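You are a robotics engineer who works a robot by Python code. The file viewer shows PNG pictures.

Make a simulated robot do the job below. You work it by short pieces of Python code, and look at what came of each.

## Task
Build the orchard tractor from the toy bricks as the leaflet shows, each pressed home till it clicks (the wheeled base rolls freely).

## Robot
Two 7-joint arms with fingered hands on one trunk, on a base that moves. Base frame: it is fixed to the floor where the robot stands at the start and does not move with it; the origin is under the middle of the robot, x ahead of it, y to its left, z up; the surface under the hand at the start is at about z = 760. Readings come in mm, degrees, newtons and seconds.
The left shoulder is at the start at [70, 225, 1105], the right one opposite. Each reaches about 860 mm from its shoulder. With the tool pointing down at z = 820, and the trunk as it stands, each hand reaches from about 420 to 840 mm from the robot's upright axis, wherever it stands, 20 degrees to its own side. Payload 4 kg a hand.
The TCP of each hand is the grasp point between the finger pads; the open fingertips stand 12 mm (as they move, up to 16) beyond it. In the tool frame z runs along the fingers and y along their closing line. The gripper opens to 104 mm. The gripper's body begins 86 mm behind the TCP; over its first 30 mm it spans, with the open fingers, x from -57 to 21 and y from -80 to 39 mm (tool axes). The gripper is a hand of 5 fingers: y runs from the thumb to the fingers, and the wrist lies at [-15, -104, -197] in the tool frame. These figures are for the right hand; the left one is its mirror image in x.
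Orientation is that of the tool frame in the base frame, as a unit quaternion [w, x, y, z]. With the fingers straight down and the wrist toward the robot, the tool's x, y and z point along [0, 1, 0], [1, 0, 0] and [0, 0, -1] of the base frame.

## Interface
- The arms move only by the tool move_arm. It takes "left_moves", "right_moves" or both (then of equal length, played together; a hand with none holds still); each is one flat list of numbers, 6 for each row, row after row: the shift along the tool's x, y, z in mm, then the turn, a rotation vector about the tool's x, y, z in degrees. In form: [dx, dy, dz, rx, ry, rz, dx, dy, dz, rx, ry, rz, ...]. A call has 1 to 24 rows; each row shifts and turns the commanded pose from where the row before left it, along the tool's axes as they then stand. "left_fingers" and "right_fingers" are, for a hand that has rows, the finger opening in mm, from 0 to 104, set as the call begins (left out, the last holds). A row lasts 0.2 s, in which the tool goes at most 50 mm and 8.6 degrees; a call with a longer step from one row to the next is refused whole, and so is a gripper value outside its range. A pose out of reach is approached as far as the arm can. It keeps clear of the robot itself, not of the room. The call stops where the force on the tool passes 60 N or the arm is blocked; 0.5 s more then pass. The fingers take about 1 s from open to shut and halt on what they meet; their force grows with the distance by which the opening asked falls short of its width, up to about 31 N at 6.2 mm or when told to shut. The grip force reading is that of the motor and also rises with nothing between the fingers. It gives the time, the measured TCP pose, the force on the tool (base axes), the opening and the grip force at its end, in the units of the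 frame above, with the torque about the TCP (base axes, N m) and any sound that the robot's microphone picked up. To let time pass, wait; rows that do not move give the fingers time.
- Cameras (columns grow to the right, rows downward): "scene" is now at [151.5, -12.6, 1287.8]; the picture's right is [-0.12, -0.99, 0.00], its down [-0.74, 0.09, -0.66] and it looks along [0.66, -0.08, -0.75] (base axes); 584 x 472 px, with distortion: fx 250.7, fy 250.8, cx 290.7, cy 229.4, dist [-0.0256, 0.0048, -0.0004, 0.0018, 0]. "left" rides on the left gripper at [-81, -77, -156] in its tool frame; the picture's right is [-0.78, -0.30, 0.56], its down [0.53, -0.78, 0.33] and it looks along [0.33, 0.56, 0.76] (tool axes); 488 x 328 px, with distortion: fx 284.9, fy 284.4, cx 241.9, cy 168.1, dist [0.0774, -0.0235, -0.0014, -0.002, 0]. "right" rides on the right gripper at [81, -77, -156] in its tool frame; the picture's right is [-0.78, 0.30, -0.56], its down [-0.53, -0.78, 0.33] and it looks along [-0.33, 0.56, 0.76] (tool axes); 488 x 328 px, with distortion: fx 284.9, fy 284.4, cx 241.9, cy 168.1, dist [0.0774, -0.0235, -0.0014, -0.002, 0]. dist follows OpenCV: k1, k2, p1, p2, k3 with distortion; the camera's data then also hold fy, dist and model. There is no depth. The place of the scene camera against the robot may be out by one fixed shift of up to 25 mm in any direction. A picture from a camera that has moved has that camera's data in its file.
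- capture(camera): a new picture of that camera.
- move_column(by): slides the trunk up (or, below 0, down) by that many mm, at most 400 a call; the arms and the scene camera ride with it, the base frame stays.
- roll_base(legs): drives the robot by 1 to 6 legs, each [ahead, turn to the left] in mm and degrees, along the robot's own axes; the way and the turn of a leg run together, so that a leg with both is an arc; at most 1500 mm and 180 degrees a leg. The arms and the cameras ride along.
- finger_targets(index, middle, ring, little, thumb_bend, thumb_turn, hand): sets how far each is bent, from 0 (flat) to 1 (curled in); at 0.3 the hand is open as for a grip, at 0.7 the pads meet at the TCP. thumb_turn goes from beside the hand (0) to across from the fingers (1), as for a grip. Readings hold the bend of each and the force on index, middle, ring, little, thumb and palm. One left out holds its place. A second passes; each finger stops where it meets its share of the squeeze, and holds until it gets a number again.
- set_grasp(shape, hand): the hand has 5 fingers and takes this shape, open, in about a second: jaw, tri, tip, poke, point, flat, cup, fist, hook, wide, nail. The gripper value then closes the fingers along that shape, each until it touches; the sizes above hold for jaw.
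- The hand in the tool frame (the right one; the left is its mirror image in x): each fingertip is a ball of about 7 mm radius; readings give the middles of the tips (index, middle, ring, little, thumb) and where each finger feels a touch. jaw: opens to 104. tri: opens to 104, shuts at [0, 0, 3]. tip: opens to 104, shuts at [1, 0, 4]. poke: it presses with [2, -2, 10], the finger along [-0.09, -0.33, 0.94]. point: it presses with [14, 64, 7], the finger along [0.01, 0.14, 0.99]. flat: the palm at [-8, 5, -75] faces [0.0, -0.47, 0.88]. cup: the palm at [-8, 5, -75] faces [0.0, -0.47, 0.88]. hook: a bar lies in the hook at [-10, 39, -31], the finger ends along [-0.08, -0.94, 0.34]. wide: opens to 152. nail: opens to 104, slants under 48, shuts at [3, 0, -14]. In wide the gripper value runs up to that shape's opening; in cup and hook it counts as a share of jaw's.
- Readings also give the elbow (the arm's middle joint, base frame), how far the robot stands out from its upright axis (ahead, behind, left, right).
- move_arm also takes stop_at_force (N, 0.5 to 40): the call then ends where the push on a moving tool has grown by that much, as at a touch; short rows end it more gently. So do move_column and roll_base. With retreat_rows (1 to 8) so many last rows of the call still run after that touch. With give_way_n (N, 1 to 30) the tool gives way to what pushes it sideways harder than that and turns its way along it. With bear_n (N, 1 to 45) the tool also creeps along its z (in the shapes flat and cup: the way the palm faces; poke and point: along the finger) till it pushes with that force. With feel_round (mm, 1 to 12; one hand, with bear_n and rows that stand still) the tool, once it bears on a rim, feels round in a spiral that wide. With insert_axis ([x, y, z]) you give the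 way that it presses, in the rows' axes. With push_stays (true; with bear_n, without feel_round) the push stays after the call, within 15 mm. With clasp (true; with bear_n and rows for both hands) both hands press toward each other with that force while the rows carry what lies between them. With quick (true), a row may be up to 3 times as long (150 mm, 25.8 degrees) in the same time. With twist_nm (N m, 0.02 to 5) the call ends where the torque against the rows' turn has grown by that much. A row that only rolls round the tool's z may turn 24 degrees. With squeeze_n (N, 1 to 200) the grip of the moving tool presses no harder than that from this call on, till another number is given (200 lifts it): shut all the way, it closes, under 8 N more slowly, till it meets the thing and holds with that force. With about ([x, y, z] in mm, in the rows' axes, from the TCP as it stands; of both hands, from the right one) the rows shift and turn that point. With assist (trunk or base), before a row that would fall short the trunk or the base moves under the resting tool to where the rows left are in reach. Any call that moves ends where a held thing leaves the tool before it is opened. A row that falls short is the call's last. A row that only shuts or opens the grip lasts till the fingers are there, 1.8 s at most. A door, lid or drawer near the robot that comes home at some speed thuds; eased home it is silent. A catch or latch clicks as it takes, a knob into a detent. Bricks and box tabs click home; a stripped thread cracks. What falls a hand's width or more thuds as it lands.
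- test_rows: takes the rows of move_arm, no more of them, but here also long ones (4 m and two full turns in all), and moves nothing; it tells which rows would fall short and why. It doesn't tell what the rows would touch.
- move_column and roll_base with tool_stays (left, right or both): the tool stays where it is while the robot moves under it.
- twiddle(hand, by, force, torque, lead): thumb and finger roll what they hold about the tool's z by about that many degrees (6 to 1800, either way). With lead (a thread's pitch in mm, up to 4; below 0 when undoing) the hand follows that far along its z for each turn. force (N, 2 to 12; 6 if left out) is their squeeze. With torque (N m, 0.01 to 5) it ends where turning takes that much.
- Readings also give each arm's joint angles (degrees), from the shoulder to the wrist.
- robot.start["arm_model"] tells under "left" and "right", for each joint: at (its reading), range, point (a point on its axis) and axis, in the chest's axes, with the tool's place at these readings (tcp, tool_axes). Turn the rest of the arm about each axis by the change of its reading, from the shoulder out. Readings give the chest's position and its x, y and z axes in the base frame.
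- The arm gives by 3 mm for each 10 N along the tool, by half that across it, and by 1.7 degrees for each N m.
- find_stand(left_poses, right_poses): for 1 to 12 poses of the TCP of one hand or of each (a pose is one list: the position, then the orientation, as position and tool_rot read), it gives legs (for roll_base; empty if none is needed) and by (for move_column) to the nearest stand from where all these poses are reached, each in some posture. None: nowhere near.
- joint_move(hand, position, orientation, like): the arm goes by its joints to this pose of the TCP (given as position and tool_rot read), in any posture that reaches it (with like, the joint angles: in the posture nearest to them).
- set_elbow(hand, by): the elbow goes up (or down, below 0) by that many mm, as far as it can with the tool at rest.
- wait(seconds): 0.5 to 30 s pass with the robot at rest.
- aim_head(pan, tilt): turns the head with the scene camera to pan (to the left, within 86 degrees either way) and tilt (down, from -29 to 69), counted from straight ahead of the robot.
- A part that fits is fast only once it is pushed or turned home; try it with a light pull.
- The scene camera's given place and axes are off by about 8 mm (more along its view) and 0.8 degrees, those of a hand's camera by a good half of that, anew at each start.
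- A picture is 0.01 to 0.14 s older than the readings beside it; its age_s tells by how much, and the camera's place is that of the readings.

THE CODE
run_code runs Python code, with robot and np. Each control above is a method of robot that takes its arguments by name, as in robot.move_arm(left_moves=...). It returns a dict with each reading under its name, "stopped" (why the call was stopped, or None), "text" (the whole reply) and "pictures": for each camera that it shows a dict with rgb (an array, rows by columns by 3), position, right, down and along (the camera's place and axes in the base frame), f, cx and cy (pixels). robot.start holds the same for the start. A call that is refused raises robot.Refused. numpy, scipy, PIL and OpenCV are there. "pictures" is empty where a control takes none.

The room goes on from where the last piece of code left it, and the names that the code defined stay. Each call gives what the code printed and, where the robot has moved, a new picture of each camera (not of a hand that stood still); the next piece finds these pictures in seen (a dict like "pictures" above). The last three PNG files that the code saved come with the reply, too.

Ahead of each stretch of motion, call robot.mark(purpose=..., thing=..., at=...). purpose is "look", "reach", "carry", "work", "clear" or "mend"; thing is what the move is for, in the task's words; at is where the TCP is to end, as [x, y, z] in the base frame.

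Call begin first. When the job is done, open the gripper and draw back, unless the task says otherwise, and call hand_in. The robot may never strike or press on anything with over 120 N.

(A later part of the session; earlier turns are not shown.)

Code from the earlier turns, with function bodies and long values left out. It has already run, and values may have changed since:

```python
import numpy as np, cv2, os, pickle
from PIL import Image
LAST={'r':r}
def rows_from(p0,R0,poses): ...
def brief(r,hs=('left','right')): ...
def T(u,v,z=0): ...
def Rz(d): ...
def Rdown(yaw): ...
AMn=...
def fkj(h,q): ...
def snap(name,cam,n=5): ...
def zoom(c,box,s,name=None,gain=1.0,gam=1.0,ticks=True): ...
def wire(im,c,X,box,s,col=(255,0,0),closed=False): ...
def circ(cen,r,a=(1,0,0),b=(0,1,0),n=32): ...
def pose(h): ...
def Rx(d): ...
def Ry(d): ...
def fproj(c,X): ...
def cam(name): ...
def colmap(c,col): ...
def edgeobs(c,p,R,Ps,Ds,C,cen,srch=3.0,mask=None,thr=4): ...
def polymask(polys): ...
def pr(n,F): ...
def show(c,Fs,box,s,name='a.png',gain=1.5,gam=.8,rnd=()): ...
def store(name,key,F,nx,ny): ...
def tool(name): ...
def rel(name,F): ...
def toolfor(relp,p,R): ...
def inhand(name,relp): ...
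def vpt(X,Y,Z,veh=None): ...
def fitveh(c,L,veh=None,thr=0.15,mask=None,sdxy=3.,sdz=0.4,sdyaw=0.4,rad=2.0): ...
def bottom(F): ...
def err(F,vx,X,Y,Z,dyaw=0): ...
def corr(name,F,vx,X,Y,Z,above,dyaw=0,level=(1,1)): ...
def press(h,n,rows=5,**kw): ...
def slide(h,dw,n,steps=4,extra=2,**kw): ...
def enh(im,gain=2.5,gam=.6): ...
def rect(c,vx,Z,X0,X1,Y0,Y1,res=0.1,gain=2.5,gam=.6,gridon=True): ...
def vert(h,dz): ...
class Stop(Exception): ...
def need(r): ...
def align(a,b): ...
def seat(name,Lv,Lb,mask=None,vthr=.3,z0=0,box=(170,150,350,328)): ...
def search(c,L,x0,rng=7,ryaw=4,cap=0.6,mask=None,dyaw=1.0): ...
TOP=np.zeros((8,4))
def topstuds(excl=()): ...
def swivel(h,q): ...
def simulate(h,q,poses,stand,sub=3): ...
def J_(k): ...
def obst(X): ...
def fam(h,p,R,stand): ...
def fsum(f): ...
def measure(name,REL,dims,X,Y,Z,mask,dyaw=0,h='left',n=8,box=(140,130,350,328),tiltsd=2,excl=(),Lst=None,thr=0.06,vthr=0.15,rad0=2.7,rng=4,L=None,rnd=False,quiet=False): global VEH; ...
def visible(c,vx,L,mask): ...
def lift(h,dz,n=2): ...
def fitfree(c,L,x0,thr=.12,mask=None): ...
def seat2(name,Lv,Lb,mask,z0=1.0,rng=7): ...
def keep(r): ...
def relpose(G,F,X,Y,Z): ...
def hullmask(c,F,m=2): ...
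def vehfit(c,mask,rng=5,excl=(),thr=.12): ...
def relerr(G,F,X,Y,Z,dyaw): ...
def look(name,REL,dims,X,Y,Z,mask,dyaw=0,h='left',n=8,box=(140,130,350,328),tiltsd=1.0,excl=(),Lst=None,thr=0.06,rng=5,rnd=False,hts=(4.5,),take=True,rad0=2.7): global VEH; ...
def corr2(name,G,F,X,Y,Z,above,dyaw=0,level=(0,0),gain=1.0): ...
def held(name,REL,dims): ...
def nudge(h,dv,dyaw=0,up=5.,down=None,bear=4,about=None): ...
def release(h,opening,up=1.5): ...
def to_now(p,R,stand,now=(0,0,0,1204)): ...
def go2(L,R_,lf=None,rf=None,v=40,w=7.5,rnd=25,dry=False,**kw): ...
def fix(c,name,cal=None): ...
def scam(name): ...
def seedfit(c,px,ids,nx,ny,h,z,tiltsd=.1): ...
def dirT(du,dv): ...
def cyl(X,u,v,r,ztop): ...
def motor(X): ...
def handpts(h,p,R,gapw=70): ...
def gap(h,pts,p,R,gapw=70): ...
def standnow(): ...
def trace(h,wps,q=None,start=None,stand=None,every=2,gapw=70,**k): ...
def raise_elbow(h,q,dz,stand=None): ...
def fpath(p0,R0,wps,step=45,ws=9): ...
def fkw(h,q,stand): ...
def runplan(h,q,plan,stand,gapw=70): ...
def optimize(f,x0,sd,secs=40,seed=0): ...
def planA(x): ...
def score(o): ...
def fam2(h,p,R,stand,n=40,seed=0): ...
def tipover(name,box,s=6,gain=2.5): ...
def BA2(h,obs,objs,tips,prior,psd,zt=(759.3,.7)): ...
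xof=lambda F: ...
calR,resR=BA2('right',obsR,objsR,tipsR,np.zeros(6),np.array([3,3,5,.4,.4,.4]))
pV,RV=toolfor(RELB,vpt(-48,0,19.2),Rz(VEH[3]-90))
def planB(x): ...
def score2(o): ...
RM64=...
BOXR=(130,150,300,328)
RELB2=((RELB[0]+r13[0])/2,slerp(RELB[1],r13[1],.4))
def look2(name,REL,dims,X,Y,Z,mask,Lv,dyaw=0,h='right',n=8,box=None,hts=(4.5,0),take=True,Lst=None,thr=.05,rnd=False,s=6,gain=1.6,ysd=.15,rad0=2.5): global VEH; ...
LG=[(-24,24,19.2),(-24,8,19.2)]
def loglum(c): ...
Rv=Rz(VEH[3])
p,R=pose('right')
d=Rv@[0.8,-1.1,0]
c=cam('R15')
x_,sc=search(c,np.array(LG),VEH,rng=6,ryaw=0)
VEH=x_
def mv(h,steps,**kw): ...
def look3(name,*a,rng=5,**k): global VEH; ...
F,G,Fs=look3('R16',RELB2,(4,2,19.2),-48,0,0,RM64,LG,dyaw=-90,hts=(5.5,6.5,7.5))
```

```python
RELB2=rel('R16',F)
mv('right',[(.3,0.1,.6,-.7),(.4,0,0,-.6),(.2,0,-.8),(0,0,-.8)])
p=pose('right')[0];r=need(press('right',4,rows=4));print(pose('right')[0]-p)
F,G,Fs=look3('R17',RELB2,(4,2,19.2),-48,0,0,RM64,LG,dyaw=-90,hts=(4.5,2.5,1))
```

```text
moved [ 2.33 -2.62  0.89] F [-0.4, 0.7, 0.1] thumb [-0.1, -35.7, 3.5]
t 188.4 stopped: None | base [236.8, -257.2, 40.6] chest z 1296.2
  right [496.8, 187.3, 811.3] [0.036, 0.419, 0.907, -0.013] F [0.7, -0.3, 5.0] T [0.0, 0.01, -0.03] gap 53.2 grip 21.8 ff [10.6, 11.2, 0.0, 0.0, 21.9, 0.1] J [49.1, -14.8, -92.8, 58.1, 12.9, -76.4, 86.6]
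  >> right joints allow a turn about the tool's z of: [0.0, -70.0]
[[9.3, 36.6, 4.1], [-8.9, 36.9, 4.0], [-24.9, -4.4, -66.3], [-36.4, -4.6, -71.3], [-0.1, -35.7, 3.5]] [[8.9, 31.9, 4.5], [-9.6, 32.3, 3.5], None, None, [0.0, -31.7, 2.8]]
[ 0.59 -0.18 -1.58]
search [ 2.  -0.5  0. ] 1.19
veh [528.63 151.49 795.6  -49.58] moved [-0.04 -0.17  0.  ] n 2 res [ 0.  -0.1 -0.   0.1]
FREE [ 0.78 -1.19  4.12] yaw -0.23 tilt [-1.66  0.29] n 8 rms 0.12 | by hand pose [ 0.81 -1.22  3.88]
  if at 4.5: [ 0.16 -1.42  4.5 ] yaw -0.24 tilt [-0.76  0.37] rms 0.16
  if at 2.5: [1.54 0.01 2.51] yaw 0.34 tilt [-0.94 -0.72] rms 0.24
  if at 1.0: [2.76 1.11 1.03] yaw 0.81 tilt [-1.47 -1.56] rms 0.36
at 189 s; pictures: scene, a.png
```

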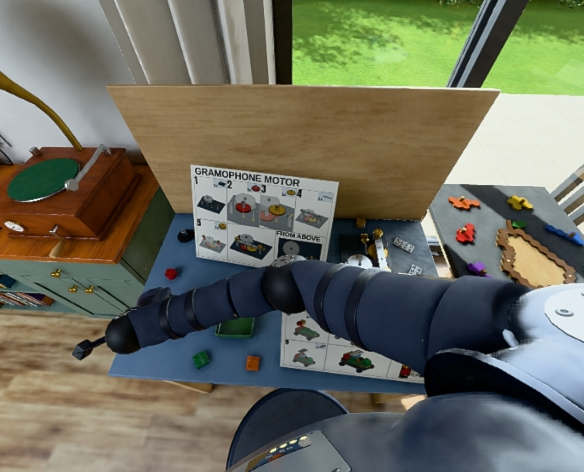

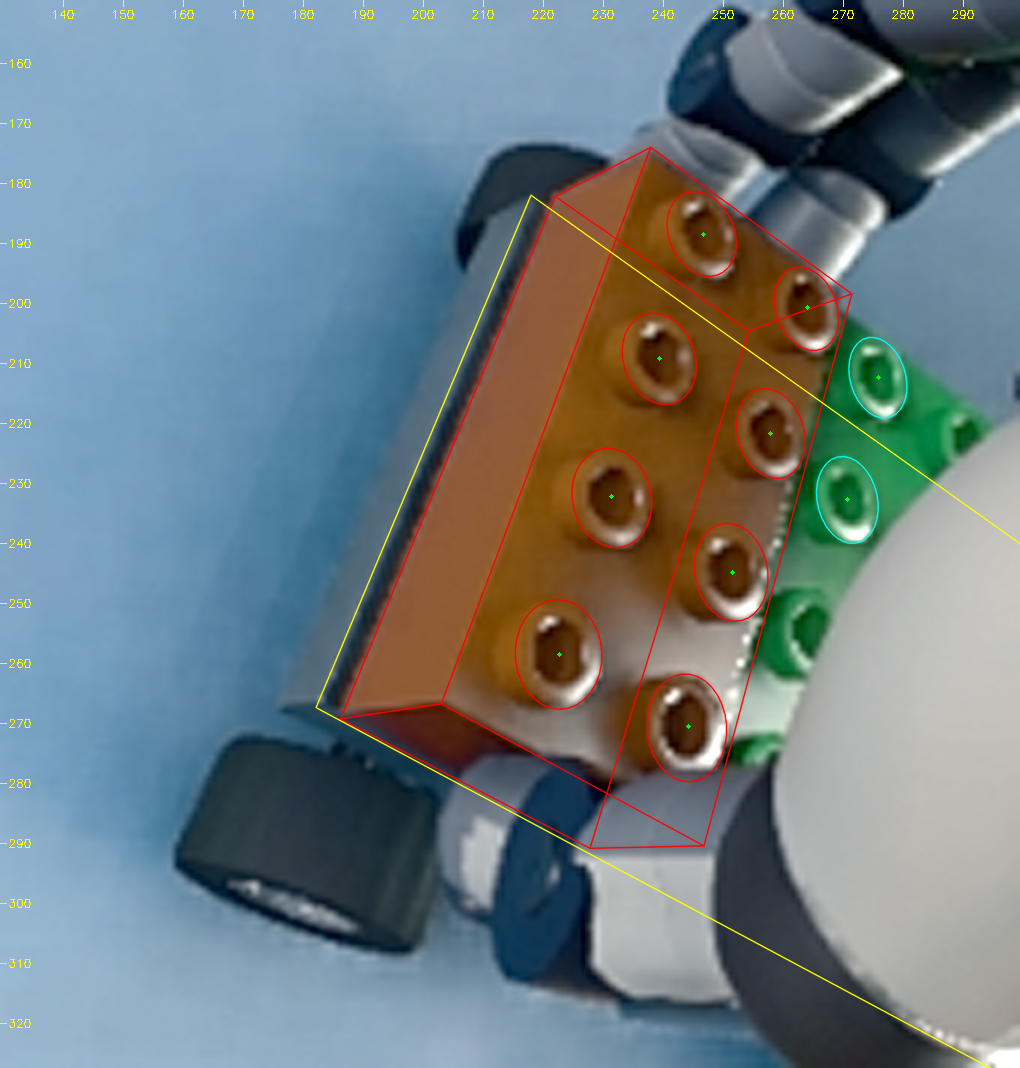

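```python
def slidev(h,dv,N=3,n=4,tail=2):
    p,R=pose(h);d=R.T@Rz(VEH[3])@np.array([dv[0],dv[1],0])/n;ax=[float(k) for k in R.T@[0,0,-1]]
    r=need(keep(robot.move_arm(**{h+'_moves':([float(k) for k in d]+[0,0,0])*n+[0]*6*tail},bear_n=N,insert_axis=ax)))
    print('moved',Rz(VEH[3]).T@(pose(h)[0]-p),'F',r[h+'_wrist_force'],'T',r[h+'_torque'],'thumb',r[h+'_fingertips'][4]);return r
slidev('right',(0,1.9))
F,G,Fs=look3('R18',RELB2,(4,2,19.2),-48,0,0,RM64,LG,dyaw=-90,hts=(4.5,3.5,2.5))
```

```text
moved [-0.    1.22 -0.19] F [-1.0, -1.7, 2.6] T [-0.04, 0.03, 0.01] thumb [-0.2, -36.8, 2.7]
search [0.5 0.  0. ] 1.15
veh [529.15 151.11 795.6  -49.58] moved [0.13 0.14 0.  ] n 2 res [ 0. -0. -0.  0.]
FREE [ 0.11 -0.4   3.85] yaw -0.45 tilt [-1.41  0.77] n 8 rms 0.14 | by hand pose [ 0.16 -0.19  3.69]
  if at 4.5: [-0.58 -0.76  4.5 ] yaw -0.48 tilt [-0.78  0.86] rms 0.17
  if at 3.5: [ 0.   -0.07  3.5 ] yaw -0.21 tilt [-0.63  0.39] rms 0.18
  if at 2.5: [0.61 0.61 2.51] yaw 0.08 tilt [-0.55 -0.12] rms 0.23
at 190 s; pictures: scene, a.png
```

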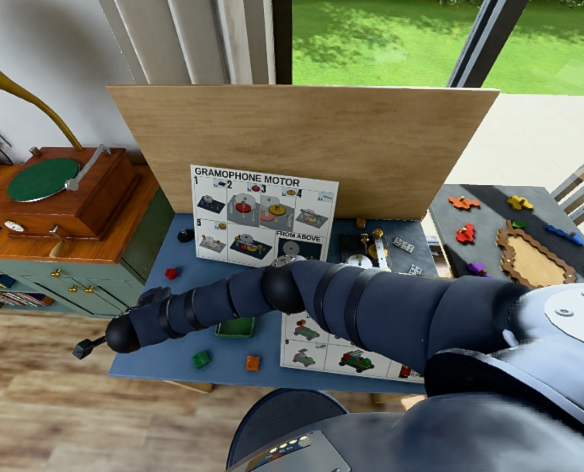

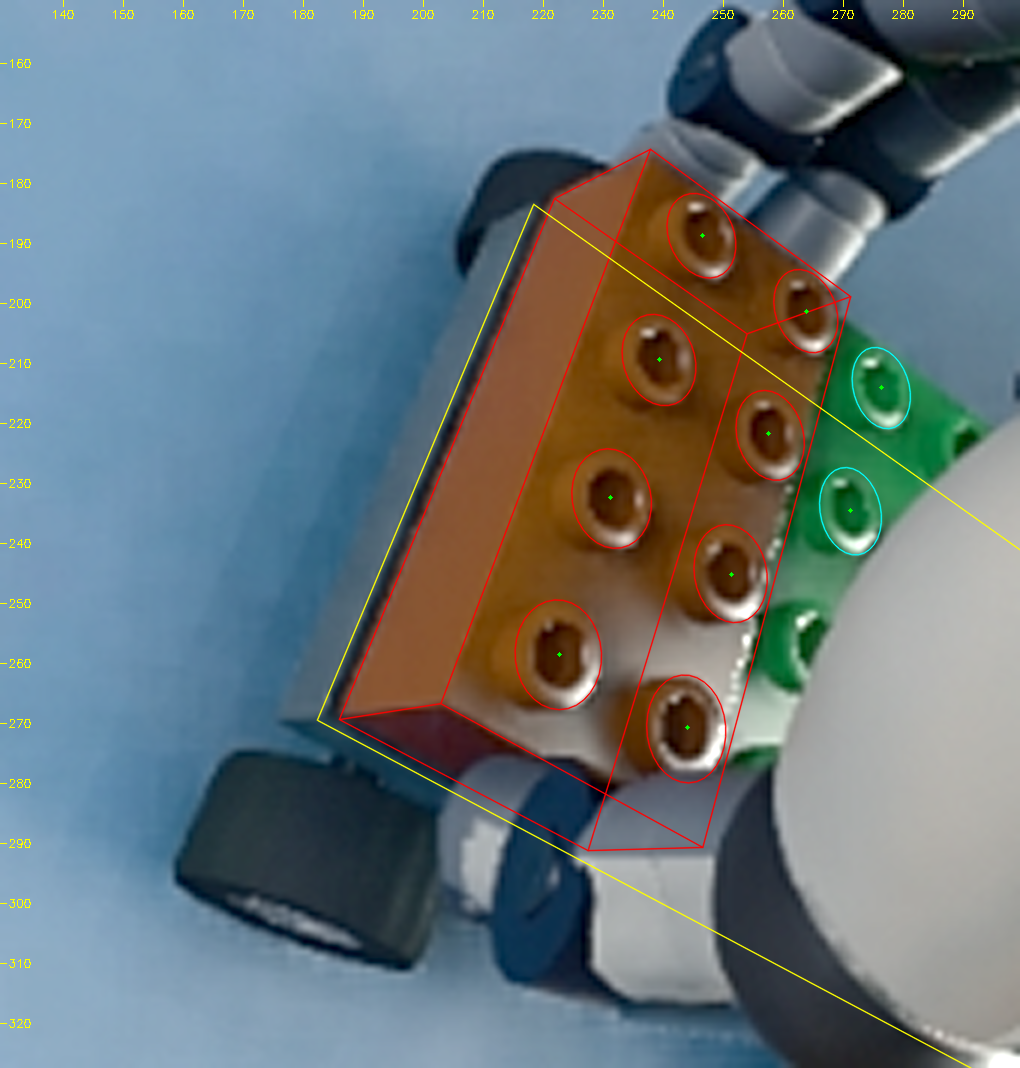

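```python
p=pose('right')[0];r=press('right',28,rows=7);print(pose('right')[0]-p)
F,G,Fs=look3('R19',RELB2,(4,2,19.2),-48,0,0,RM64,LG,dyaw=-90,hts=(2,1,0),rng=7)
```

```text
!!! 191.5 heard: click
t 191.5 stopped: None | base [236.8, -257.2, 40.6] chest z 1297.2
  right [495.9, 189.5, 804.2] [0.034, 0.419, 0.907, -0.006] F [1.0, -0.2, 26.9] T [-0.09, 0.03, -0.07] gap 53.7 grip 22.0 ff [10.6, 12.4, 0.0, 0.1, 23.4, 0.0] J [52.6, -16.4, -100.0, 55.0, 18.9, -72.9, 91.1]
  >> right joints allow a turn about the tool's z of: [0.0, -60.0]
  >> heard: click
[[7.6, 35.0, 3.6], [-9.2, 34.2, 3.1], [-24.9, -4.4, -66.3], [-36.4, -4.6, -71.3], [-0.3, -37.1, 2.8]] [[8.0, 30.4, 3.8], [-9.1, 31.7, 3.5], None, None, [-1.2, -33.1, 3.6]]
[-1.7   2.51 -7.61]
search [-4.  -1.5  0. ] 1.1
veh [525.47 153.43 795.6  -49.59] moved [-0.15  0.21  0.  ] n 2 res [ 0.1 -0.3 -0.   0.3]
FREE [ 1.92  1.07 -1.83] yaw 0.05 tilt [-1.16  0.09] n 8 rms 0.16 | by hand pose [ 1.19  1.62 -3.92]
  if at 2.0: [-1.05 -1.64  2.  ] yaw -0.86 tilt [-0.12  1.75] rms 0.47
  if at 1.0: [-0.25 -0.94  1.  ] yaw -0.61 tilt [-0.43  1.31] rms 0.37
  if at 0.0: [ 0.45 -0.23 -0.  ] yaw -0.36 tilt [-0.53  0.86] rms 0.27
at 192 s; pictures: scene, right, a.png
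```

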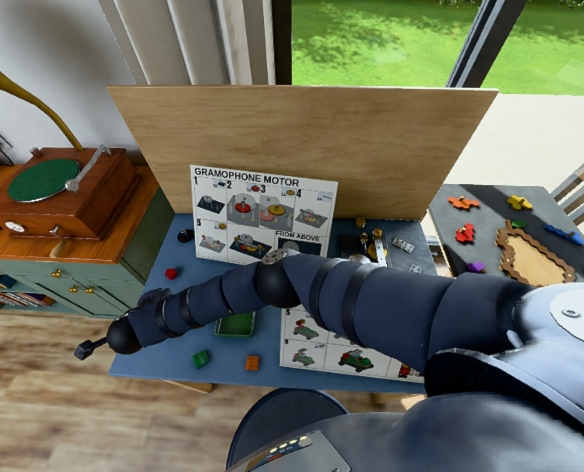

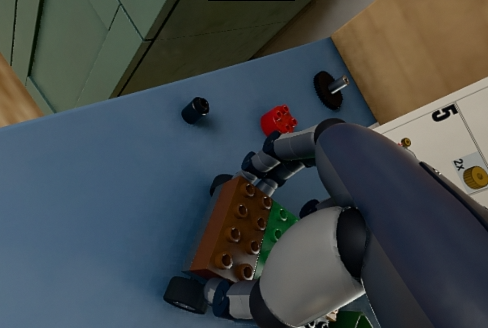

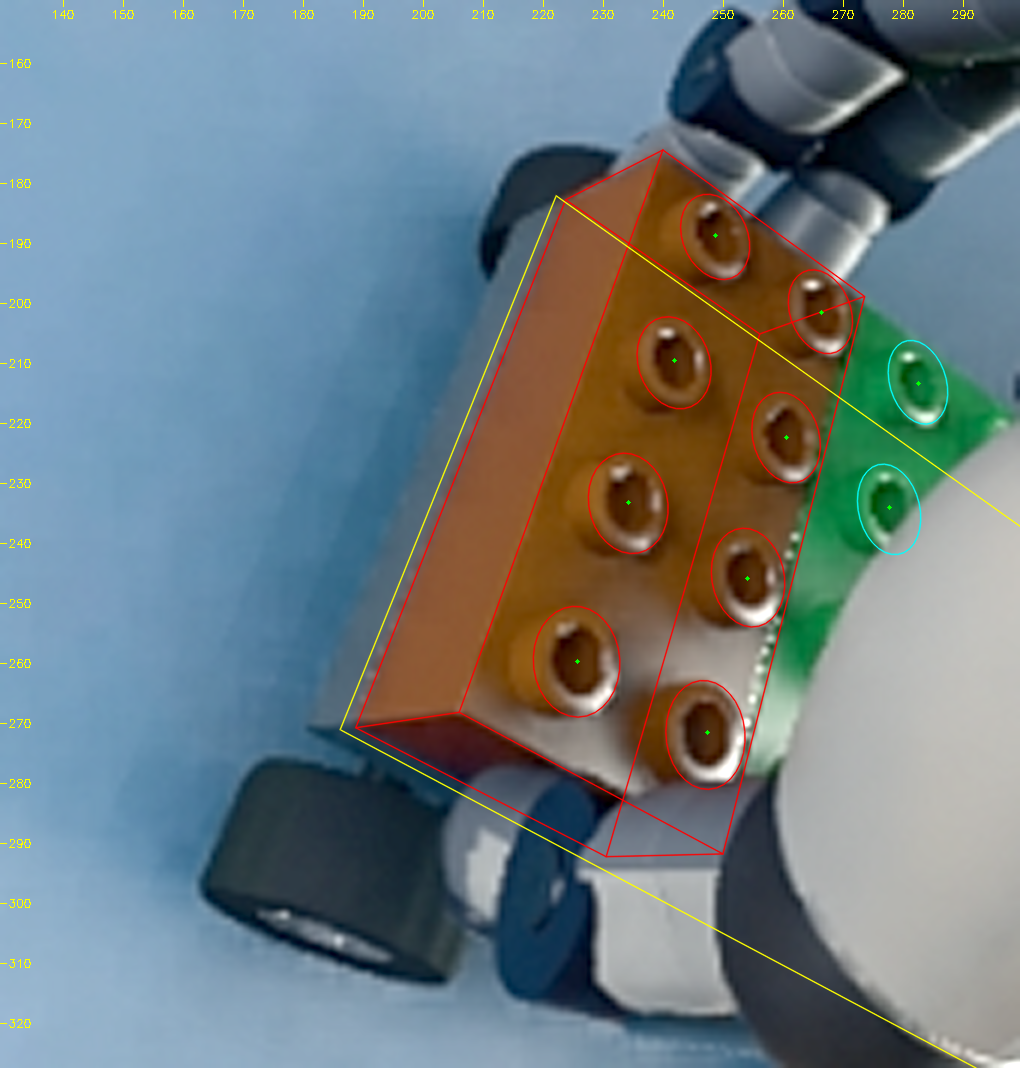

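```python
TOP[0:2,:]=19.2
p,R=pose('right')
robot.mark(purpose='clear',thing='brown 2x4 brick',at=[float(k) for k in p+[0,0,45]])
release('right',74)
lift('right',42,n=2);brief(LAST['r'],('right',))
RMO=polymask([[(196,280),(232,280),(256,274),(260,250),(285,222),(300,200),(316,190),(314,130),(345,118),(488,215),(488,328),(196,328)],[(232,165),(244,146),(270,126),(345,116),(320,162),(290,182),(268,197),(251,194),(234,182)]])
c=snap('R20','right',8);c=cam('R20');G=vehfit(c,RMO,rng=7,thr=.06);pr('veh',G)
im=zoom(c,BOXR,6,gain=1.6,gam=.7)
for l in G['L']:wire(im,c,G['p']+circ(l,4.8)@G['R'].T,BOXR,6,(0,255,255))
Image.fromarray(im).save('a.png')
```

```text
t 192.5 stopped: None | base [236.8, -257.2, 40.6] chest z 1295.6
  right [498.2, 188.8, 807.5] [0.036, 0.421, 0.906, -0.012] F [0.6, 1.2, 0.9] T [0.01, -0.08, 0.0] gap 53.6 grip 21.9 ff [10.3, 11.0, 0.1, 0.0, 20.9, 0.0] J [52.9, -15.6, -99.6, 56.7, 19.1, -74.3, 90.9]
  >> right joints allow a turn about the tool's z of: [0.0, -70.0]
[[8.9, 35.4, 3.9], [-9.2, 34.2, 3.1], [-24.9, -4.4, -66.3], [-36.4, -4.6, -71.3], [-0.3, -37.1, 2.8]] [[9.8, 31.7, 3.6], [-9.6, 30.6, 2.7], None, None, [-1.3, -33.1, 3.0]]
t 194.4 stopped: None | base [236.8, -257.2, 40.6] chest z 1295.5
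  right [498.3, 189.3, 805.9] [0.035, 0.419, 0.907, -0.013] F [-0.3, 0.6, 0.8] T [-0.01, 0.03, 0.0] gap 75.2 grip 0.1 ff [0.0, 0.0, 0.1, 0.0, 0.1, 0.1] J [50.2, -15.1, -95.0, 57.1, 14.9, -75.3, 87.9]
  >> right joints allow a turn about the tool's z of: [0.0, -70.0]
t 195.4 stopped: None | base [236.8, -257.2, 40.6] chest z 1295.5
  right [499.3, 188.1, 849.3] [0.035, 0.42, 0.907, -0.013] F [1.4, 0.4, 0.2] T [0.0, -0.03, 0.02] gap 75.2 grip 0.0 ff [0.0, 0.0, 0.0, 0.0, 0.1, 0.0] J [53.0, -13.0, -92.2, 65.1, 16.3, -81.6, 86.4]
  >> right joints allow a turn about the tool's z of: [0.0, -120.0]
veh p [528.85 152.33 795.34] yaw -49.55 tilt [-0.02  0.36] studs 13 edge 0 rms 0.11 sd [0.47 0.19 0.54 0.35 0.3  0.15]
at 195 s; pictures: scene, right, a.png
```

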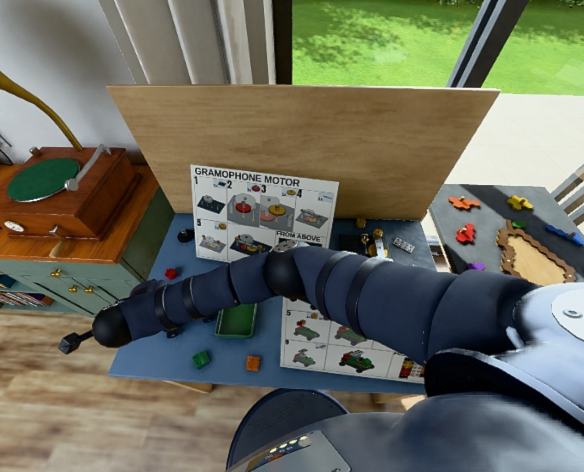

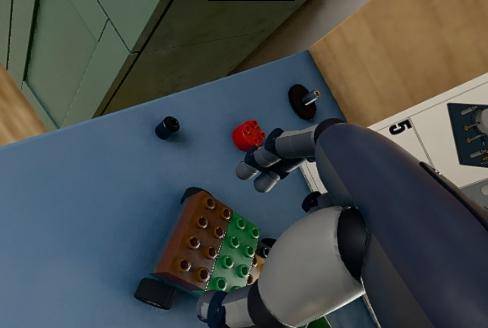

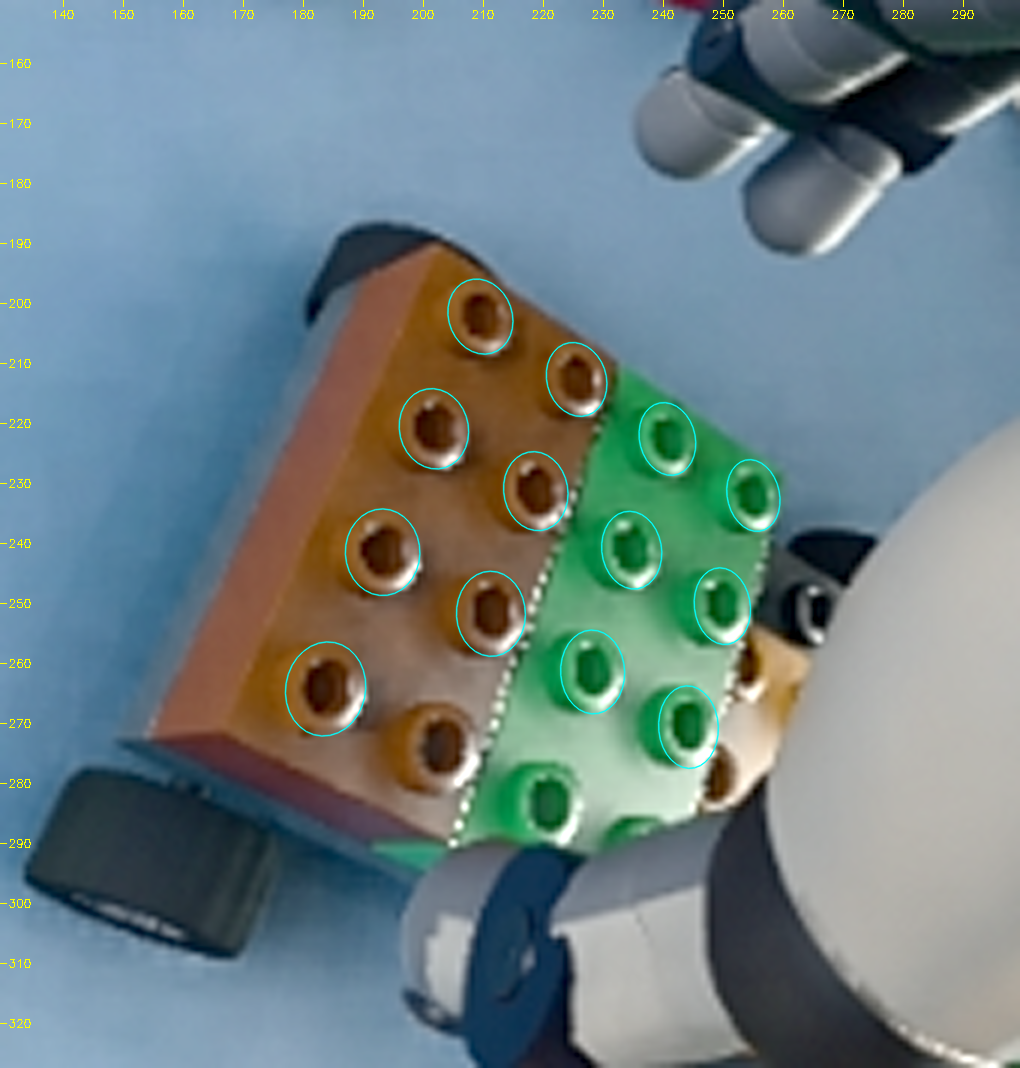

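```python
VEH=np.r_[G['p'][:2],795.4,G['yaw']];st=standnow();qn=np.array(LAST['r']['right_joint angles'])
xg=resR['gf'];Rg=Rdown(xg[3]+90);pg=np.r_[xg[:2],776.8]
print(fsum(fam('right',pg,Rg,st)))
def planC(x): return [(T(*x[:3]),Rdown(x[3])),(T(*x[4:7]),Rdown(x[7])),(T(*x[8:11]),Rdown(x[11])@Rx(x[12])),(pg+[0,0,42],Rg),(pg,Rg)]
x0=[330,290,1050,50, 700,385,1040,68, 815,350,900,68,0]
print(runplan('right',qn,planC(x0),st,44))
xC=optimize(lambda x:score2(runplan('right',qn,planC(x),st,44)),x0,np.array([30,30,20,10, 30,20,20,10, 15,15,20,8,6.]),secs=60)
print(xC.round(),runplan('right',qn,planC(xC),st,44))
qq=trace('right',planC(xC),every=1,gapw=44,v=46)
```

```text
q4 80 hand 47 | -116:48 -80:20 -47:-55 -15:-55 19:-53 56:-11 92:16 118:30 130:35
(32, 26, np.float64(-8.212112281940975), np.float64(22.217048785047798), array([ -14.48,   84.19,  -42.22,   82.41,  164.  ,  -18.3 , -101.31]), 26)
tries 365 best -48.88077597634748
[ 133.  299. 1057.   60.  704.  335.  996.   63.  840.  347.  891.   82.    2.] (43, 30, np.float64(-7.4048250489869645), np.float64(22.21727522747523), array([ -14.48,   84.19,  -42.22,   82.41,  164.  ,  -18.3 , -101.31]), 27)
0 [119. 159. 867.] q [ 55 -11 -91  69  18 -82  84] e 0 sw 64 elbow [ 467.  153. 1112.] (41, 189, 481)
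1 [122. 185. 903.] q [ 59  -6 -88  74  22 -81  79] e 0 sw 66 elbow [ 481.  179. 1129.] (49, 184, 483)
2 [125. 212. 939.] q [ 63  -2 -85  77  26 -80  73] e 0 sw 68 elbow [ 494.  201. 1147.] (66, 180, 489)
3 [127. 238. 975.] q [ 66   1 -82  79  31 -78  66] e 0 sw 69 elbow [ 506.  220. 1166.] (90, 176, 494)
4 [ 130.  265. 1011.] q [ 70   4 -79  79  36 -76  59] e 0 sw 69 elbow [ 517.  234. 1186.] (114, 171, 498)
5 [ 134.  291. 1046.] q [ 73   6 -76  79  42 -75  52] e 0 sw 70 elbow [ 528.  246. 1205.] (136, 166, 505)
6 [ 174.  302. 1053.] q [ 73  14 -75  87  44 -76  51] e 0 sw 70 elbow [ 568.  261. 1203.] (140, 155, 472)
7 [ 218.  304. 1048.] q [ 71  21 -74  96  44 -76  51] e 0 sw 71 elbow [ 612.  269. 1197.] (137, 145, 432)
8 [ 263.  307. 1043.] q [ 69  29 -74 103  45 -76  51] e 0 sw 72 elbow [ 657.  272. 1194.] (136, 134, 392)
9 [ 307.  310. 1038.] q [ 67  37 -73 110  46 -74  50] e 0 sw 73 elbow [ 703.  269. 1194.] (136, 124, 354)
10 [ 352.  313. 1034.] q [ 65  45 -72 115  47 -72  49] e 0 sw 75 elbow [ 749.  260. 1197.] (137, 103, 318)
11 [ 396.  315. 1029.] q [ 63  53 -71 120  49 -68  46] e 0 sw 78 elbow [ 795.  246. 1205.] (141, 90, 284)
12 [ 441.  318. 1024.] q [ 61  62 -71 123  51 -63  43] e 0 sw 81 elbow [ 838.  225. 1217.] (147, 92, 253)
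13 [ 485.  321. 1019.] q [ 59  70 -71 126  53 -57  39] e 0 sw 86 elbow [ 877.  199. 1235.] (154, 82, 227)
14 [ 530.  324. 1015.] q [ 57  79 -71 127  57 -50  34] e 0 sw 91 elbow [ 911.  170. 1256.] (152, 72, 206)
15 [ 574.  327. 1010.] q [ 55  87 -72 126  62 -43  27] e 0 sw 97 elbow [ 936.  140. 1280.] (151, 64, 194)
16 [ 619.  329. 1005.] q [ 53  94 -74 125  69 -36  17] e 0 sw 103 elbow [ 953.  111. 1303.] (149, 71, 181)
17 [ 663.  332. 1000.] q [ 51 100 -76 122  81 -30   3] e 0 sw 108 elbow [ 964.   86. 1323.] (148, 95, 166)
18 [706. 335. 991.] q [ 51 104 -79 117  96 -25 -16] e 0 sw 113 elbow [ 969.   69. 1337.] (144, 103, 156)
19 [743. 338. 966.] q [ 54 104 -86 110 115 -26 -43] e 0 sw 116 elbow [ 970.   68. 1331.] (134, 84, 135)
20 [779. 341. 938.] q [ 58 102 -94 101 130 -29 -65] e 0 sw 119 elbow [ 970.   72. 1320.] (124, 68, 112)
21 [814. 344. 911.] q [  62   99 -102   92  142  -34  -83] e 0 sw 123 elbow [ 966.   83. 1308.] (122, 58, 100)
22 [836. 340. 878.] q [  63   96 -109   85  153  -35  -97] e 0 sw 129 elbow [ 961.   96. 1297.] (111, 45, 85)
23 [829. 323. 840.] q [  84   95 -137   87  164  -25 -104] e 0 sw 134 elbow [ 961.   95. 1283.] (72, 27, 59)
24 [824. 313. 799.] q [  90   93 -147   90  164  -16 -100] e 23 sw 137 elbow [ 955.  107. 1279.] (47, 36, 40)
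25 [824. 313. 777.] q [ -15   84  -42   82  164  -18 -101] e 22 sw 136 elbow [ 946.  119. 1253.] (43, 47, 35)
min gaps (arm, hand, motor) [41 27 35] max err 22.9
at 195 s; pictures: none, as the robot has not moved
```

```python
def fam3(h,p,R,stand,gapw=44,step=3):
    f=fam(h,p,R,stand);rg=AMn[h][3]
    for a,g,q in f[::step]+f[-1:]:
        if a>60 or a<-60:print('   sw',a,g,q.round().astype(int),'sv %.0f'%np.linalg.svd(fkj(h,q)[3])[1][-1])
for yw,ro,pi_ in((68,0,0),(68,10,0),(68,20,0),(68,-10,0),(248,0,0)):
    print(yw,ro,pi_);fam3('right',pg,Rdown(yw)@Ry(ro)@Rx(pi_),st,step=2)
```

```text
68 0 0
   sw -116 (48, 47, 29) [  72   31  143   80  -61  -79 -160] sv 92
   sw -98 (41, 47, 29) [  63   22  133   80  -48  -89 -153] sv 101
   sw -80 (20, 47, 29) [  54   16  122   80  -34  -97 -144] sv 108
   sw -64 (-21, 47, 29) [  44   11  111   81  -20 -102 -134] sv 113
   sw 75 (6, 47, 29) [-31  44  23  81  90 -52 -71] sv 70
   sw 92 (15, 47, 29) [-36  55  14  81 105 -41 -73] sv 62
   sw 107 (24, 47, 29) [-39  64   5  81 121 -32 -79] sv 61
   sw 118 (30, 47, 29) [-39  71  -4  81 138 -26 -89] sv 59
   sw 127 (34, 47, 29) [ -36   76  -14   81  155  -23 -101] sv 43
   sw 130 (35, 47, 29) [ -33   78  -19   81  163  -22 -107] sv 37
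68 10 0
   sw -120 (67, 63, 31) [  71   36  146   71  -73  -79 -147] sv 81
   sw -102 (58, 63, 31) [  63   28  135   71  -58  -89 -142] sv 88
   sw -84 (36, 63, 31) [  55   21  124   71  -43  -98 -136] sv 94
   sw -67 (-3, 63, 31) [  46   17  112   71  -28 -104 -127] sv 98
   sw 70 (11, 63, 31) [-23  45  22  71  94 -64 -71] sv 73
   sw 88 (24, 63, 31) [-28  55  11  71 109 -53 -73] sv 66
   sw 103 (36, 63, 31) [-29  64  -1  71 125 -45 -79] sv 61
   sw 116 (44, 63, 31) [-27  71 -13  71 141 -40 -87] sv 55
   sw 126 (50, 63, 31) [-20  76 -28  71 155 -36 -95] sv 48
   sw 130 (52, 63, 31) [-15  78 -36  71 161 -36 -98] sv 46
68 20 0
   sw -115 (72, 82, 32) [  64   37  145   59  -75  -86 -132] sv 69
   sw -97 (56, 82, 32) [  57   30  132   59  -60  -95 -129] sv 74
   sw -79 (28, 82, 32) [  50   25  120   59  -43 -102 -123] sv 77
   sw -62 (-9, 82, 32) [  41   22  108   59  -27 -107 -116] sv 80
   sw 76 (16, 82, 32) [-16  51  12  59 105 -70 -73] sv 60
   sw 93 (32, 82, 32) [-17  59  -2  59 120 -62 -76] sv 55
   sw 107 (43, 82, 32) [-15  66 -17  59 136 -56 -82] sv 52
   sw 119 (52, 82, 32) [ -8  71 -33  59 149 -52 -87] sv 52
   sw 128 (58, 82, 32) [  1  74 -51  59 161 -50 -93] sv 55
   sw 128 (58, 82, 32) [  1  74 -51  59 161 -50 -93] sv 55
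68 -10 0
   sw -111 (24, 36, 25) [  70   26  141   88  -47  -82 -170] sv 102
   sw -93 (17, 36, 25) [  61   17  131   88  -35  -91 -160] sv 112
   sw -75 (-4, 36, 25) [  52   10  121   88  -22  -97 -149] sv 119
   sw 63 (-16, 36, 25) [-31  34  31  88  75 -52 -72] sv 69
   sw 81 (-5, 36, 25) [-38  45  22  88  86 -38 -69] sv 53
   sw 99 (1, 36, 25) [-43  56  13  88  99 -26 -70] sv 42
   sw 112 (6, 36, 25) [-46  65   6  88 116 -17 -78] sv 43
   sw 120 (8, 36, 25) [-47  70   1  88 134 -12 -91] sv 54
   sw 125 (10, 36, 25) [ -47   74   -3   88  152  -10 -106] sv 54
   sw 127 (11, 36, 25) [ -47   75   -5   88  161   -9 -113] sv 50
248 0 0
   sw -132 (100, 92, 31) [  81   10  145   79 -157  -34  116] sv 80
   sw -120 (88, 92, 31) [  76    4  137   79 -139  -38  106] sv 73
   sw -107 (68, 92, 31) [  70   -1  127   79 -123  -44   97] sv 70
   sw -92 (37, 92, 31) [  62   -6  114   79 -108  -53   91] sv 72
   sw -76 (-3, 92, 31) [ 53  -9 100  79 -94 -63  89] sv 79
   sw 66 (-36, 92, 31) [   2   47  -14   79   32 -108  153] sv 91
   sw 80 (-7, 92, 31) [   7   55  -29   79   45 -102  161] sv 87
   sw 92 (20, 92, 31) [ 16  61 -46  79  55 -96 166] sv 89
   sw 102 (42, 92, 31) [ 27  65 -64  79  63 -91 169] sv 93
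   sw 111 (59, 92, 31) [ 40  66 -82  79  69 -85 172] sv 94
   sw 111 (59, 92, 31) [ 40  66 -82  79  69 -85 172] sv 94
at 195 s; pictures: none, as the robot has not moved
```

```python
def runplan2(h,q,plan,stand,gapw=70,qend=None):
    rg=AMn[h][3];ga=gh=jm=sv=999;er=0;length=0;dq=0
    for it in plan:
        if np.isscalar(it):
            if abs(it)>5:q=raise_elbow(h,q,it,stand);length+=10
            continue
        p,R,_=fkw(h,q,stand);ps=fpath(p,R,[it]);length+=len(ps)
        for (qq,e,pts,_),(P_,Q) in zip(simulate(h,q,ps,stand,sub=1),ps):
            g=gap(h,pts,P_,Q,gapw);ga=min(ga,g[0]);er=max(er,e);jm=min(jm,np.min(np.minimum(qq-rg[:,0],rg[:,1]-qq)),abs(qq[1]-90)-10 if qq[1]<90 else 80-qq[1],qq[3]-25);dq=max(dq,np.abs(qq-q).max())
            if P_[2]>850:gh=min(gh,g[1],g[2])
            q=qq
    return ga,gh,jm,er,q.round(),length,dq
def score3(o): return min(o[0],45)+min(o[1],32)+3*min(o[2],3)-3*min(o[3],10)-0.6*o[5]-max(o[6]-18,0)
Rg=Rdown(xg[3]+90)@Ry(12);pg=np.r_[xg[:2],773.2]-Rg@[0,0,3.8]
def planC(x): return [(T(*x[:3]),Rdown(x[3])@Ry(x[13])),(T(*x[4:7]),Rdown(x[7])@Ry(x[14])@Rx(x[15])),(T(*x[8:11]),Rdown(x[11])@Ry(x[16])@Rx(x[12])),(pg+[0,0,42],Rg),(pg,Rg)]
sdC=np.array([30,30,20,10, 30,20,20,10, 15,15,20,8,6, 8,8,8,6.])
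for x0 in([330,330,1060,50, 800,430,1080,68, 830,360,900,68,0, 0,0,0,12],[330,330,1060,30, 760,440,1090,40, 860,400,960,60,0, 0,10,0,12],[330,330,1060,70, 760,440,1090,100, 860,400,960,80,0, 0,0,0,12],[330,330,1060,50, 800,430,1080,68, 830,360,900,68,0, 10,15,20,12],[330,330,1060,50, 800,430,1080,68, 830,360,900,68,0, 0,0,-20,12]):
    o=runplan2('right',qn,planC(x0),st,44);print(o,score3(o))
```

```text
(33, 48, np.float64(-20.268578688972113), np.float64(23.425210371741525), array([-11.,  79., -42.,  69., 164., -38., -98.]), 29, np.float64(105.0)) -130.20573606691633
(33, 41, np.float64(-21.288774970778803), np.float64(23.425210365201384), array([-11.,  79., -42.,  69., 164., -38., -98.]), 28, np.float64(105.0)) -132.6663249123364
(32, 46, np.float64(-10.56108499945465), np.float64(6.683634854570143), array([-20.,  73., -24.,  68., 150., -41., -91.]), 27, np.float64(59.159004479692186)) -45.09316404176656
(19, 25, np.float64(-14.0702790942469), np.float64(23.425210371745543), array([-11.,  79., -42.,  69., 164., -38., -98.]), 29, np.float64(105.0)) -132.6108372827407
(33, 52, np.float64(-25.477780660896556), np.float64(23.425210371739524), array([-11.,  79., -42.,  69., 164., -38., -98.]), 29, np.float64(105.0)) -145.83334198268966
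at 195 s; pictures: none, as the robot has not moved
```

```python
x0=[330,330,1060,70, 760,440,1090,100, 860,400,960,80,0, 0,0,0,12]
xC=optimize(lambda x:score3(runplan2('right',qn,planC(x),st,44)),x0,sdC,secs=100)
print(xC.round(),runplan2('right',qn,planC(xC),st,44))
qq=trace('right',planC(xC),every=1,gapw=44,v=46)
```

```text
tries 709 best 45.26022445906182
[ 280.  346. 1089.   94.  782.  438. 1045.  110.  871.  343.  962.   85.  -33.   27.  -16.  -39.   19.] (32, 42, np.float64(0.0), np.float64(0.24659184697939382), array([-23.,  71., -18.,  68., 144., -42., -88.]), 30, np.float64(17.240143449890777))
0 [128. 158. 863.] q [ 55  -8 -91  72  18 -80  84] e 0 sw 64 elbow [ 480.  161. 1108.] (34, 187, 473)
1 [147. 182. 892.] q [ 58   1 -88  82  24 -76  77] e 0 sw 66 elbow [ 519.  198. 1119.] (34, 179, 456)
2 [167. 206. 920.] q [ 60   9 -85  89  31 -71  70] e 0 sw 68 elbow [ 557.  226. 1133.] (50, 164, 439)
3 [186. 229. 949.] q [ 63  17 -82  92  40 -65  60] e 0 sw 70 elbow [ 593.  247. 1150.] (74, 150, 427)
4 [205. 253. 978.] q [ 65  23 -79  93  53 -60  47] e 0 sw 72 elbow [ 625.  260. 1168.] (105, 143, 415)
5 [ 225.  277. 1007.] q [ 67  27 -75  91  67 -57  32] e 0 sw 73 elbow [ 649.  268. 1183.] (126, 131, 405)
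6 [ 244.  301. 1035.] q [ 69  30 -71  87  82 -58  16] e 0 sw 72 elbow [ 665.  272. 1194.] (136, 119, 399)
7 [ 263.  325. 1064.] q [ 70  31 -67  80  94 -64   0] e 0 sw 69 elbow [ 670.  274. 1202.] (100, 107, 398)
8 [ 289.  346. 1086.] q [ 70  32 -63  74 103 -70 -12] e 0 sw 67 elbow [ 675.  276. 1207.] (61, 68, 393)
9 [ 332.  356. 1085.] q [ 67  40 -60  80 105 -68 -17] e 0 sw 68 elbow [ 722.  268. 1201.] (60, 67, 360)
10 [ 376.  364. 1081.] q [ 62  48 -57  85 107 -66 -24] e 0 sw 69 elbow [ 767.  254. 1197.] (60, 67, 329)
11 [ 420.  372. 1077.] q [ 58  55 -53  89 111 -64 -33] e 0 sw 70 elbow [ 807.  236. 1196.] (60, 67, 300)
12 [ 464.  380. 1073.] q [ 52  61 -49  90 117 -63 -44] e 0 sw 73 elbow [ 842.  216. 1199.] (59, 66, 276)
13 [ 508.  388. 1069.] q [ 46  67 -45  90 125 -62 -56] e 0 sw 76 elbow [ 872.  195. 1206.] (58, 60, 257)
14 [ 552.  396. 1065.] q [ 39  72 -41  88 133 -63 -69] e 0 sw 81 elbow [ 896.  176. 1215.] (56, 49, 243)
15 [ 596.  404. 1061.] q [ 32  76 -38  84 142 -65 -83] e 0 sw 85 elbow [ 912.  160. 1226.] (53, 50, 229)
16 [ 640.  412. 1057.] q [ 27  79 -35  78 150 -70 -96] e 0 sw 90 elbow [ 922.  150. 1235.] (50, 57, 211)
17 [ 684.  420. 1053.] q [  23   79  -34   70  156  -77 -107] e 0 sw 93 elbow [ 926.  146. 1236.] (46, 53, 202)
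18 [ 728.  428. 1049.] q [  22   78  -33   59  158  -87 -115] e 0 sw 92 elbow [ 922.  148. 1227.] (42, 49, 198)
19 [ 773.  435. 1044.] q [  27   73  -32   43  156  -99 -122] e 0 sw 88 elbow [ 908.  159. 1208.] (38, 45, 201)
20 [ 795.  424. 1032.] q [  23   74  -32   41  159 -100 -121] e 0 sw 92 elbow [ 913.  152. 1209.] (53, 61, 197)
21 [ 810.  408. 1019.] q [  13   76  -28   44  164  -97 -118] e 0 sw 99 elbow [ 925.  138. 1214.] (75, 82, 193)
22 [ 825.  392. 1005.] q [  -1   76  -17   45  164  -95 -113] e 0 sw 100 elbow [ 934.  122. 1211.] (96, 95, 194)
23 [840. 376. 991.] q [ -12   75   -7   47  164  -93 -108] e 0 sw 102 elbow [ 942.  107. 1208.] (117, 105, 195)
24 [855. 360. 977.] q [ -21   74   -1   47  164  -91 -104] e 0 sw 104 elbow [ 948.   94. 1206.] (132, 116, 193)
25 [867. 345. 960.] q [ -27   73    3   47  164  -89 -100] e 0 sw 106 elbow [ 952.   83. 1202.] (131, 127, 185)
26 [861. 337. 932.] q [ -38   74    8   55  164  -79 -100] e 0 sw 112 elbow [ 960.   73. 1216.] (131, 115, 155)
27 [851. 330. 901.] q [-45  75  10  63 162 -67 -99] e 0 sw 116 elbow [ 964.   68. 1224.] (121, 86, 122)
28 [841. 324. 869.] q [-47  76   9  69 159 -56 -96] e 0 sw 119 elbow [ 964.   70. 1230.] (104, 60, 90)
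29 [830. 317. 837.] q [-45  78   1  74 156 -45 -92] e 0 sw 123 elbow [ 962.   79. 1234.] (83, 45, 60)
30 [824. 313. 799.] q [-30  75 -13  73 147 -40 -87] e 0 sw 121 elbow [ 955.   81. 1210.] (60, 55, 43)
31 [824. 313. 777.] q [-23  71 -17  68 143 -42 -87] e 0 sw 117 elbow [ 948.   78. 1184.] (47, 67, 42)
min gaps (arm, hand, motor) [34 45 42] max err 0.2
at 195 s; pictures: none, as the robot has not moved
```

```python
for dz in(0,50,100,140):
    s2=(st[0],st[1],st[2],st[3]+dz);p0,R0,_=fkw('right',qn,s2)
    for via in((760,420,1050,75),(780,440,1050,95),(720,380,1040,75)):
        pl=[(T(330,310,1040),Rdown(55)),(T(*via[:3]),Rdown(via[3])@Ry(4)),(T(835,335,900),Rg),(pg+[0,0,42],Rg),(pg,Rg)]
        o=runplan2('right',qn,pl,s2,44);print(dz,via,[round(float(k)) for k in o[:4]],o[4],round(o[6]))
```

```text
0 (760, 420, 1050, 75) [32, 41, -19, 23] [-11.  79. -42.  69. 164. -38. -98.] 105
0 (780, 440, 1050, 95) [32, 39, -17, 23] [-11.  79. -42.  69. 164. -38. -98.] 105
0 (720, 380, 1040, 75) [32, 48, -20, 23] [-11.  79. -42.  69. 164. -38. -98.] 105
50 (760, 420, 1050, 75) [48, 41, -14, 25] [ -3.  68. -45.  57. 157. -42. -99.] 104
50 (780, 440, 1050, 95) [36, 39, -10, 11] [  -2.   68.  -47.   57.  159.  -42. -100.] 49
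50 (720, 380, 1040, 75) [48, 55, -16, 24] [ -3.  68. -44.  57. 156. -42. -99.] 91
100 (760, 420, 1050, 75) [37, 41, -10, 0] [   6.   57.  -50.   39.  156.  -48. -105.] 41
100 (780, 440, 1050, 95) [36, 39, -4, 0] [   6.   57.  -51.   39.  157.  -48. -105.] 27
100 (720, 380, 1040, 75) [37, 48, -12, 0] [   5.   57.  -48.   39.  155.  -48. -104.] 49
140 (760, 420, 1050, 75) [23, 41, -17, 3] [  17.   42.  -56.    8.  157.  -61. -114.] 32
140 (780, 440, 1050, 95) [23, 39, -17, 3] [  18.   42.  -58.    8.  159.  -61. -114.] 32
140 (720, 380, 1040, 75) [23, 48, -17, 3] [  18.   42.  -58.    8.  159.  -61. -114.] 32
at 195 s; pictures: none, as the robot has not moved
```

```python
for nm,(X,Y,Z),yw,ro in(('g4',(32,0,23),40,12),('g2',(-16,0,37),40,0),('g2',(-16,0,37),40,12),('wp',(-16,0,58),130,0),('yr',(-48,16,37),130,-27),('yr',(-48,16,37),85,-27)):
    f=fam('right',vpt(X,Y,Z),Rdown(yw)@Ry(ro),st);print(nm,yw,ro,' '.join('%d:%d'%(a,g[0]) for a,g,q in f), f[len(f)//2][2].round() if f else '')
for el in(-50,-80,-110):
    for via in((760,420,1050,75),(740,380,1040,70)):
        pl=[(T(330,310,1040),Rdown(55)),el,(T(*via[:3]),Rdown(via[3])@Ry(4)),(T(835,335,900),Rg),(pg+[0,0,42],Rg),(pg,Rg)]
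        o=runplan2('right',qn,pl,st,44);print(el,via,[round(float(k)) for k in o[:4]],o[4],round(o[6]))
```

```text
g4 40 12 -19:72 -10:60 0:48 8:36 17:25 26:15 35:-1 44:-15 52:-25 61:-19 70:-14 78:-7 87:4 96:18 105:32 114:47 123:61 132:74 [ 46.  10. -87.  85.   9. -67.  93.]
g2 40 0 -3:97 5:81 14:65 24:46 33:30 42:18 51:9 60:13 69:23 78:37 87:54 97:73 106:93 115:112 125:130 [ 49.  -5. -89.  73.  12. -79.  87.]
g2 40 12 -10:89 -1:74 8:59 17:45 26:26 36:10 45:-3 54:-10 63:-1 72:8 81:21 90:37 99:55 108:73 118:90 127:106 137:121 [ 49.   2. -90.  80.  12. -69.  95.]
wp 130 0 -13:48 -4:33 4:19 13:6 22:-6 31:-15 40:-17 49:-10 58:2 67:16 75:30 83:44 92:57 99:69 106:79 112:87 118:94 123:99 127:104 131:108 [ 61.   4. -90.  65.  85. -44. -36.]
yr 130 -27 -12:69 -2:55 6:40 16:26 25:15 34:5 44:-4 53:-11 61:-10 70:-3 79:9 87:23 95:37 102:50 109:62 115:71 120:80 126:88 131:95 135:101 [  59.    2. -100.   73.   35.  -32.   -2.]
yr 85 -27 1:99 11:83 21:66 30:50 40:37 50:29 59:27 69:34 78:46 88:63 98:83 108:103 117:123 [ 48. -10. -91.  65.   5. -66.  40.]
-50 (760, 420, 1050, 75) [32, 41, -19, 23] [-11.  79. -42.  69. 164. -38. -98.] 105
-50 (740, 380, 1040, 70) [32, 48, -23, 23] [-11.  79. -42.  69. 164. -38. -98.] 105
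-80 (760, 420, 1050, 75) [32, 41, -20, 23] [-11.  79. -42.  69. 164. -38. -98.] 105
-80 (740, 380, 1040, 70) [32, 48, -25, 23] [-11.  79. -42.  69. 164. -38. -98.] 105
-110 (760, 420, 1050, 75) [32, 41, -21, 23] [-11.  79. -42.  69. 164. -38. -98.] 105
-110 (740, 380, 1040, 70) [31, 48, -26, 23] [-11.  79. -42.  69. 164. -38. -98.] 105
at 195 s; pictures: none, as the robot has not moved
```

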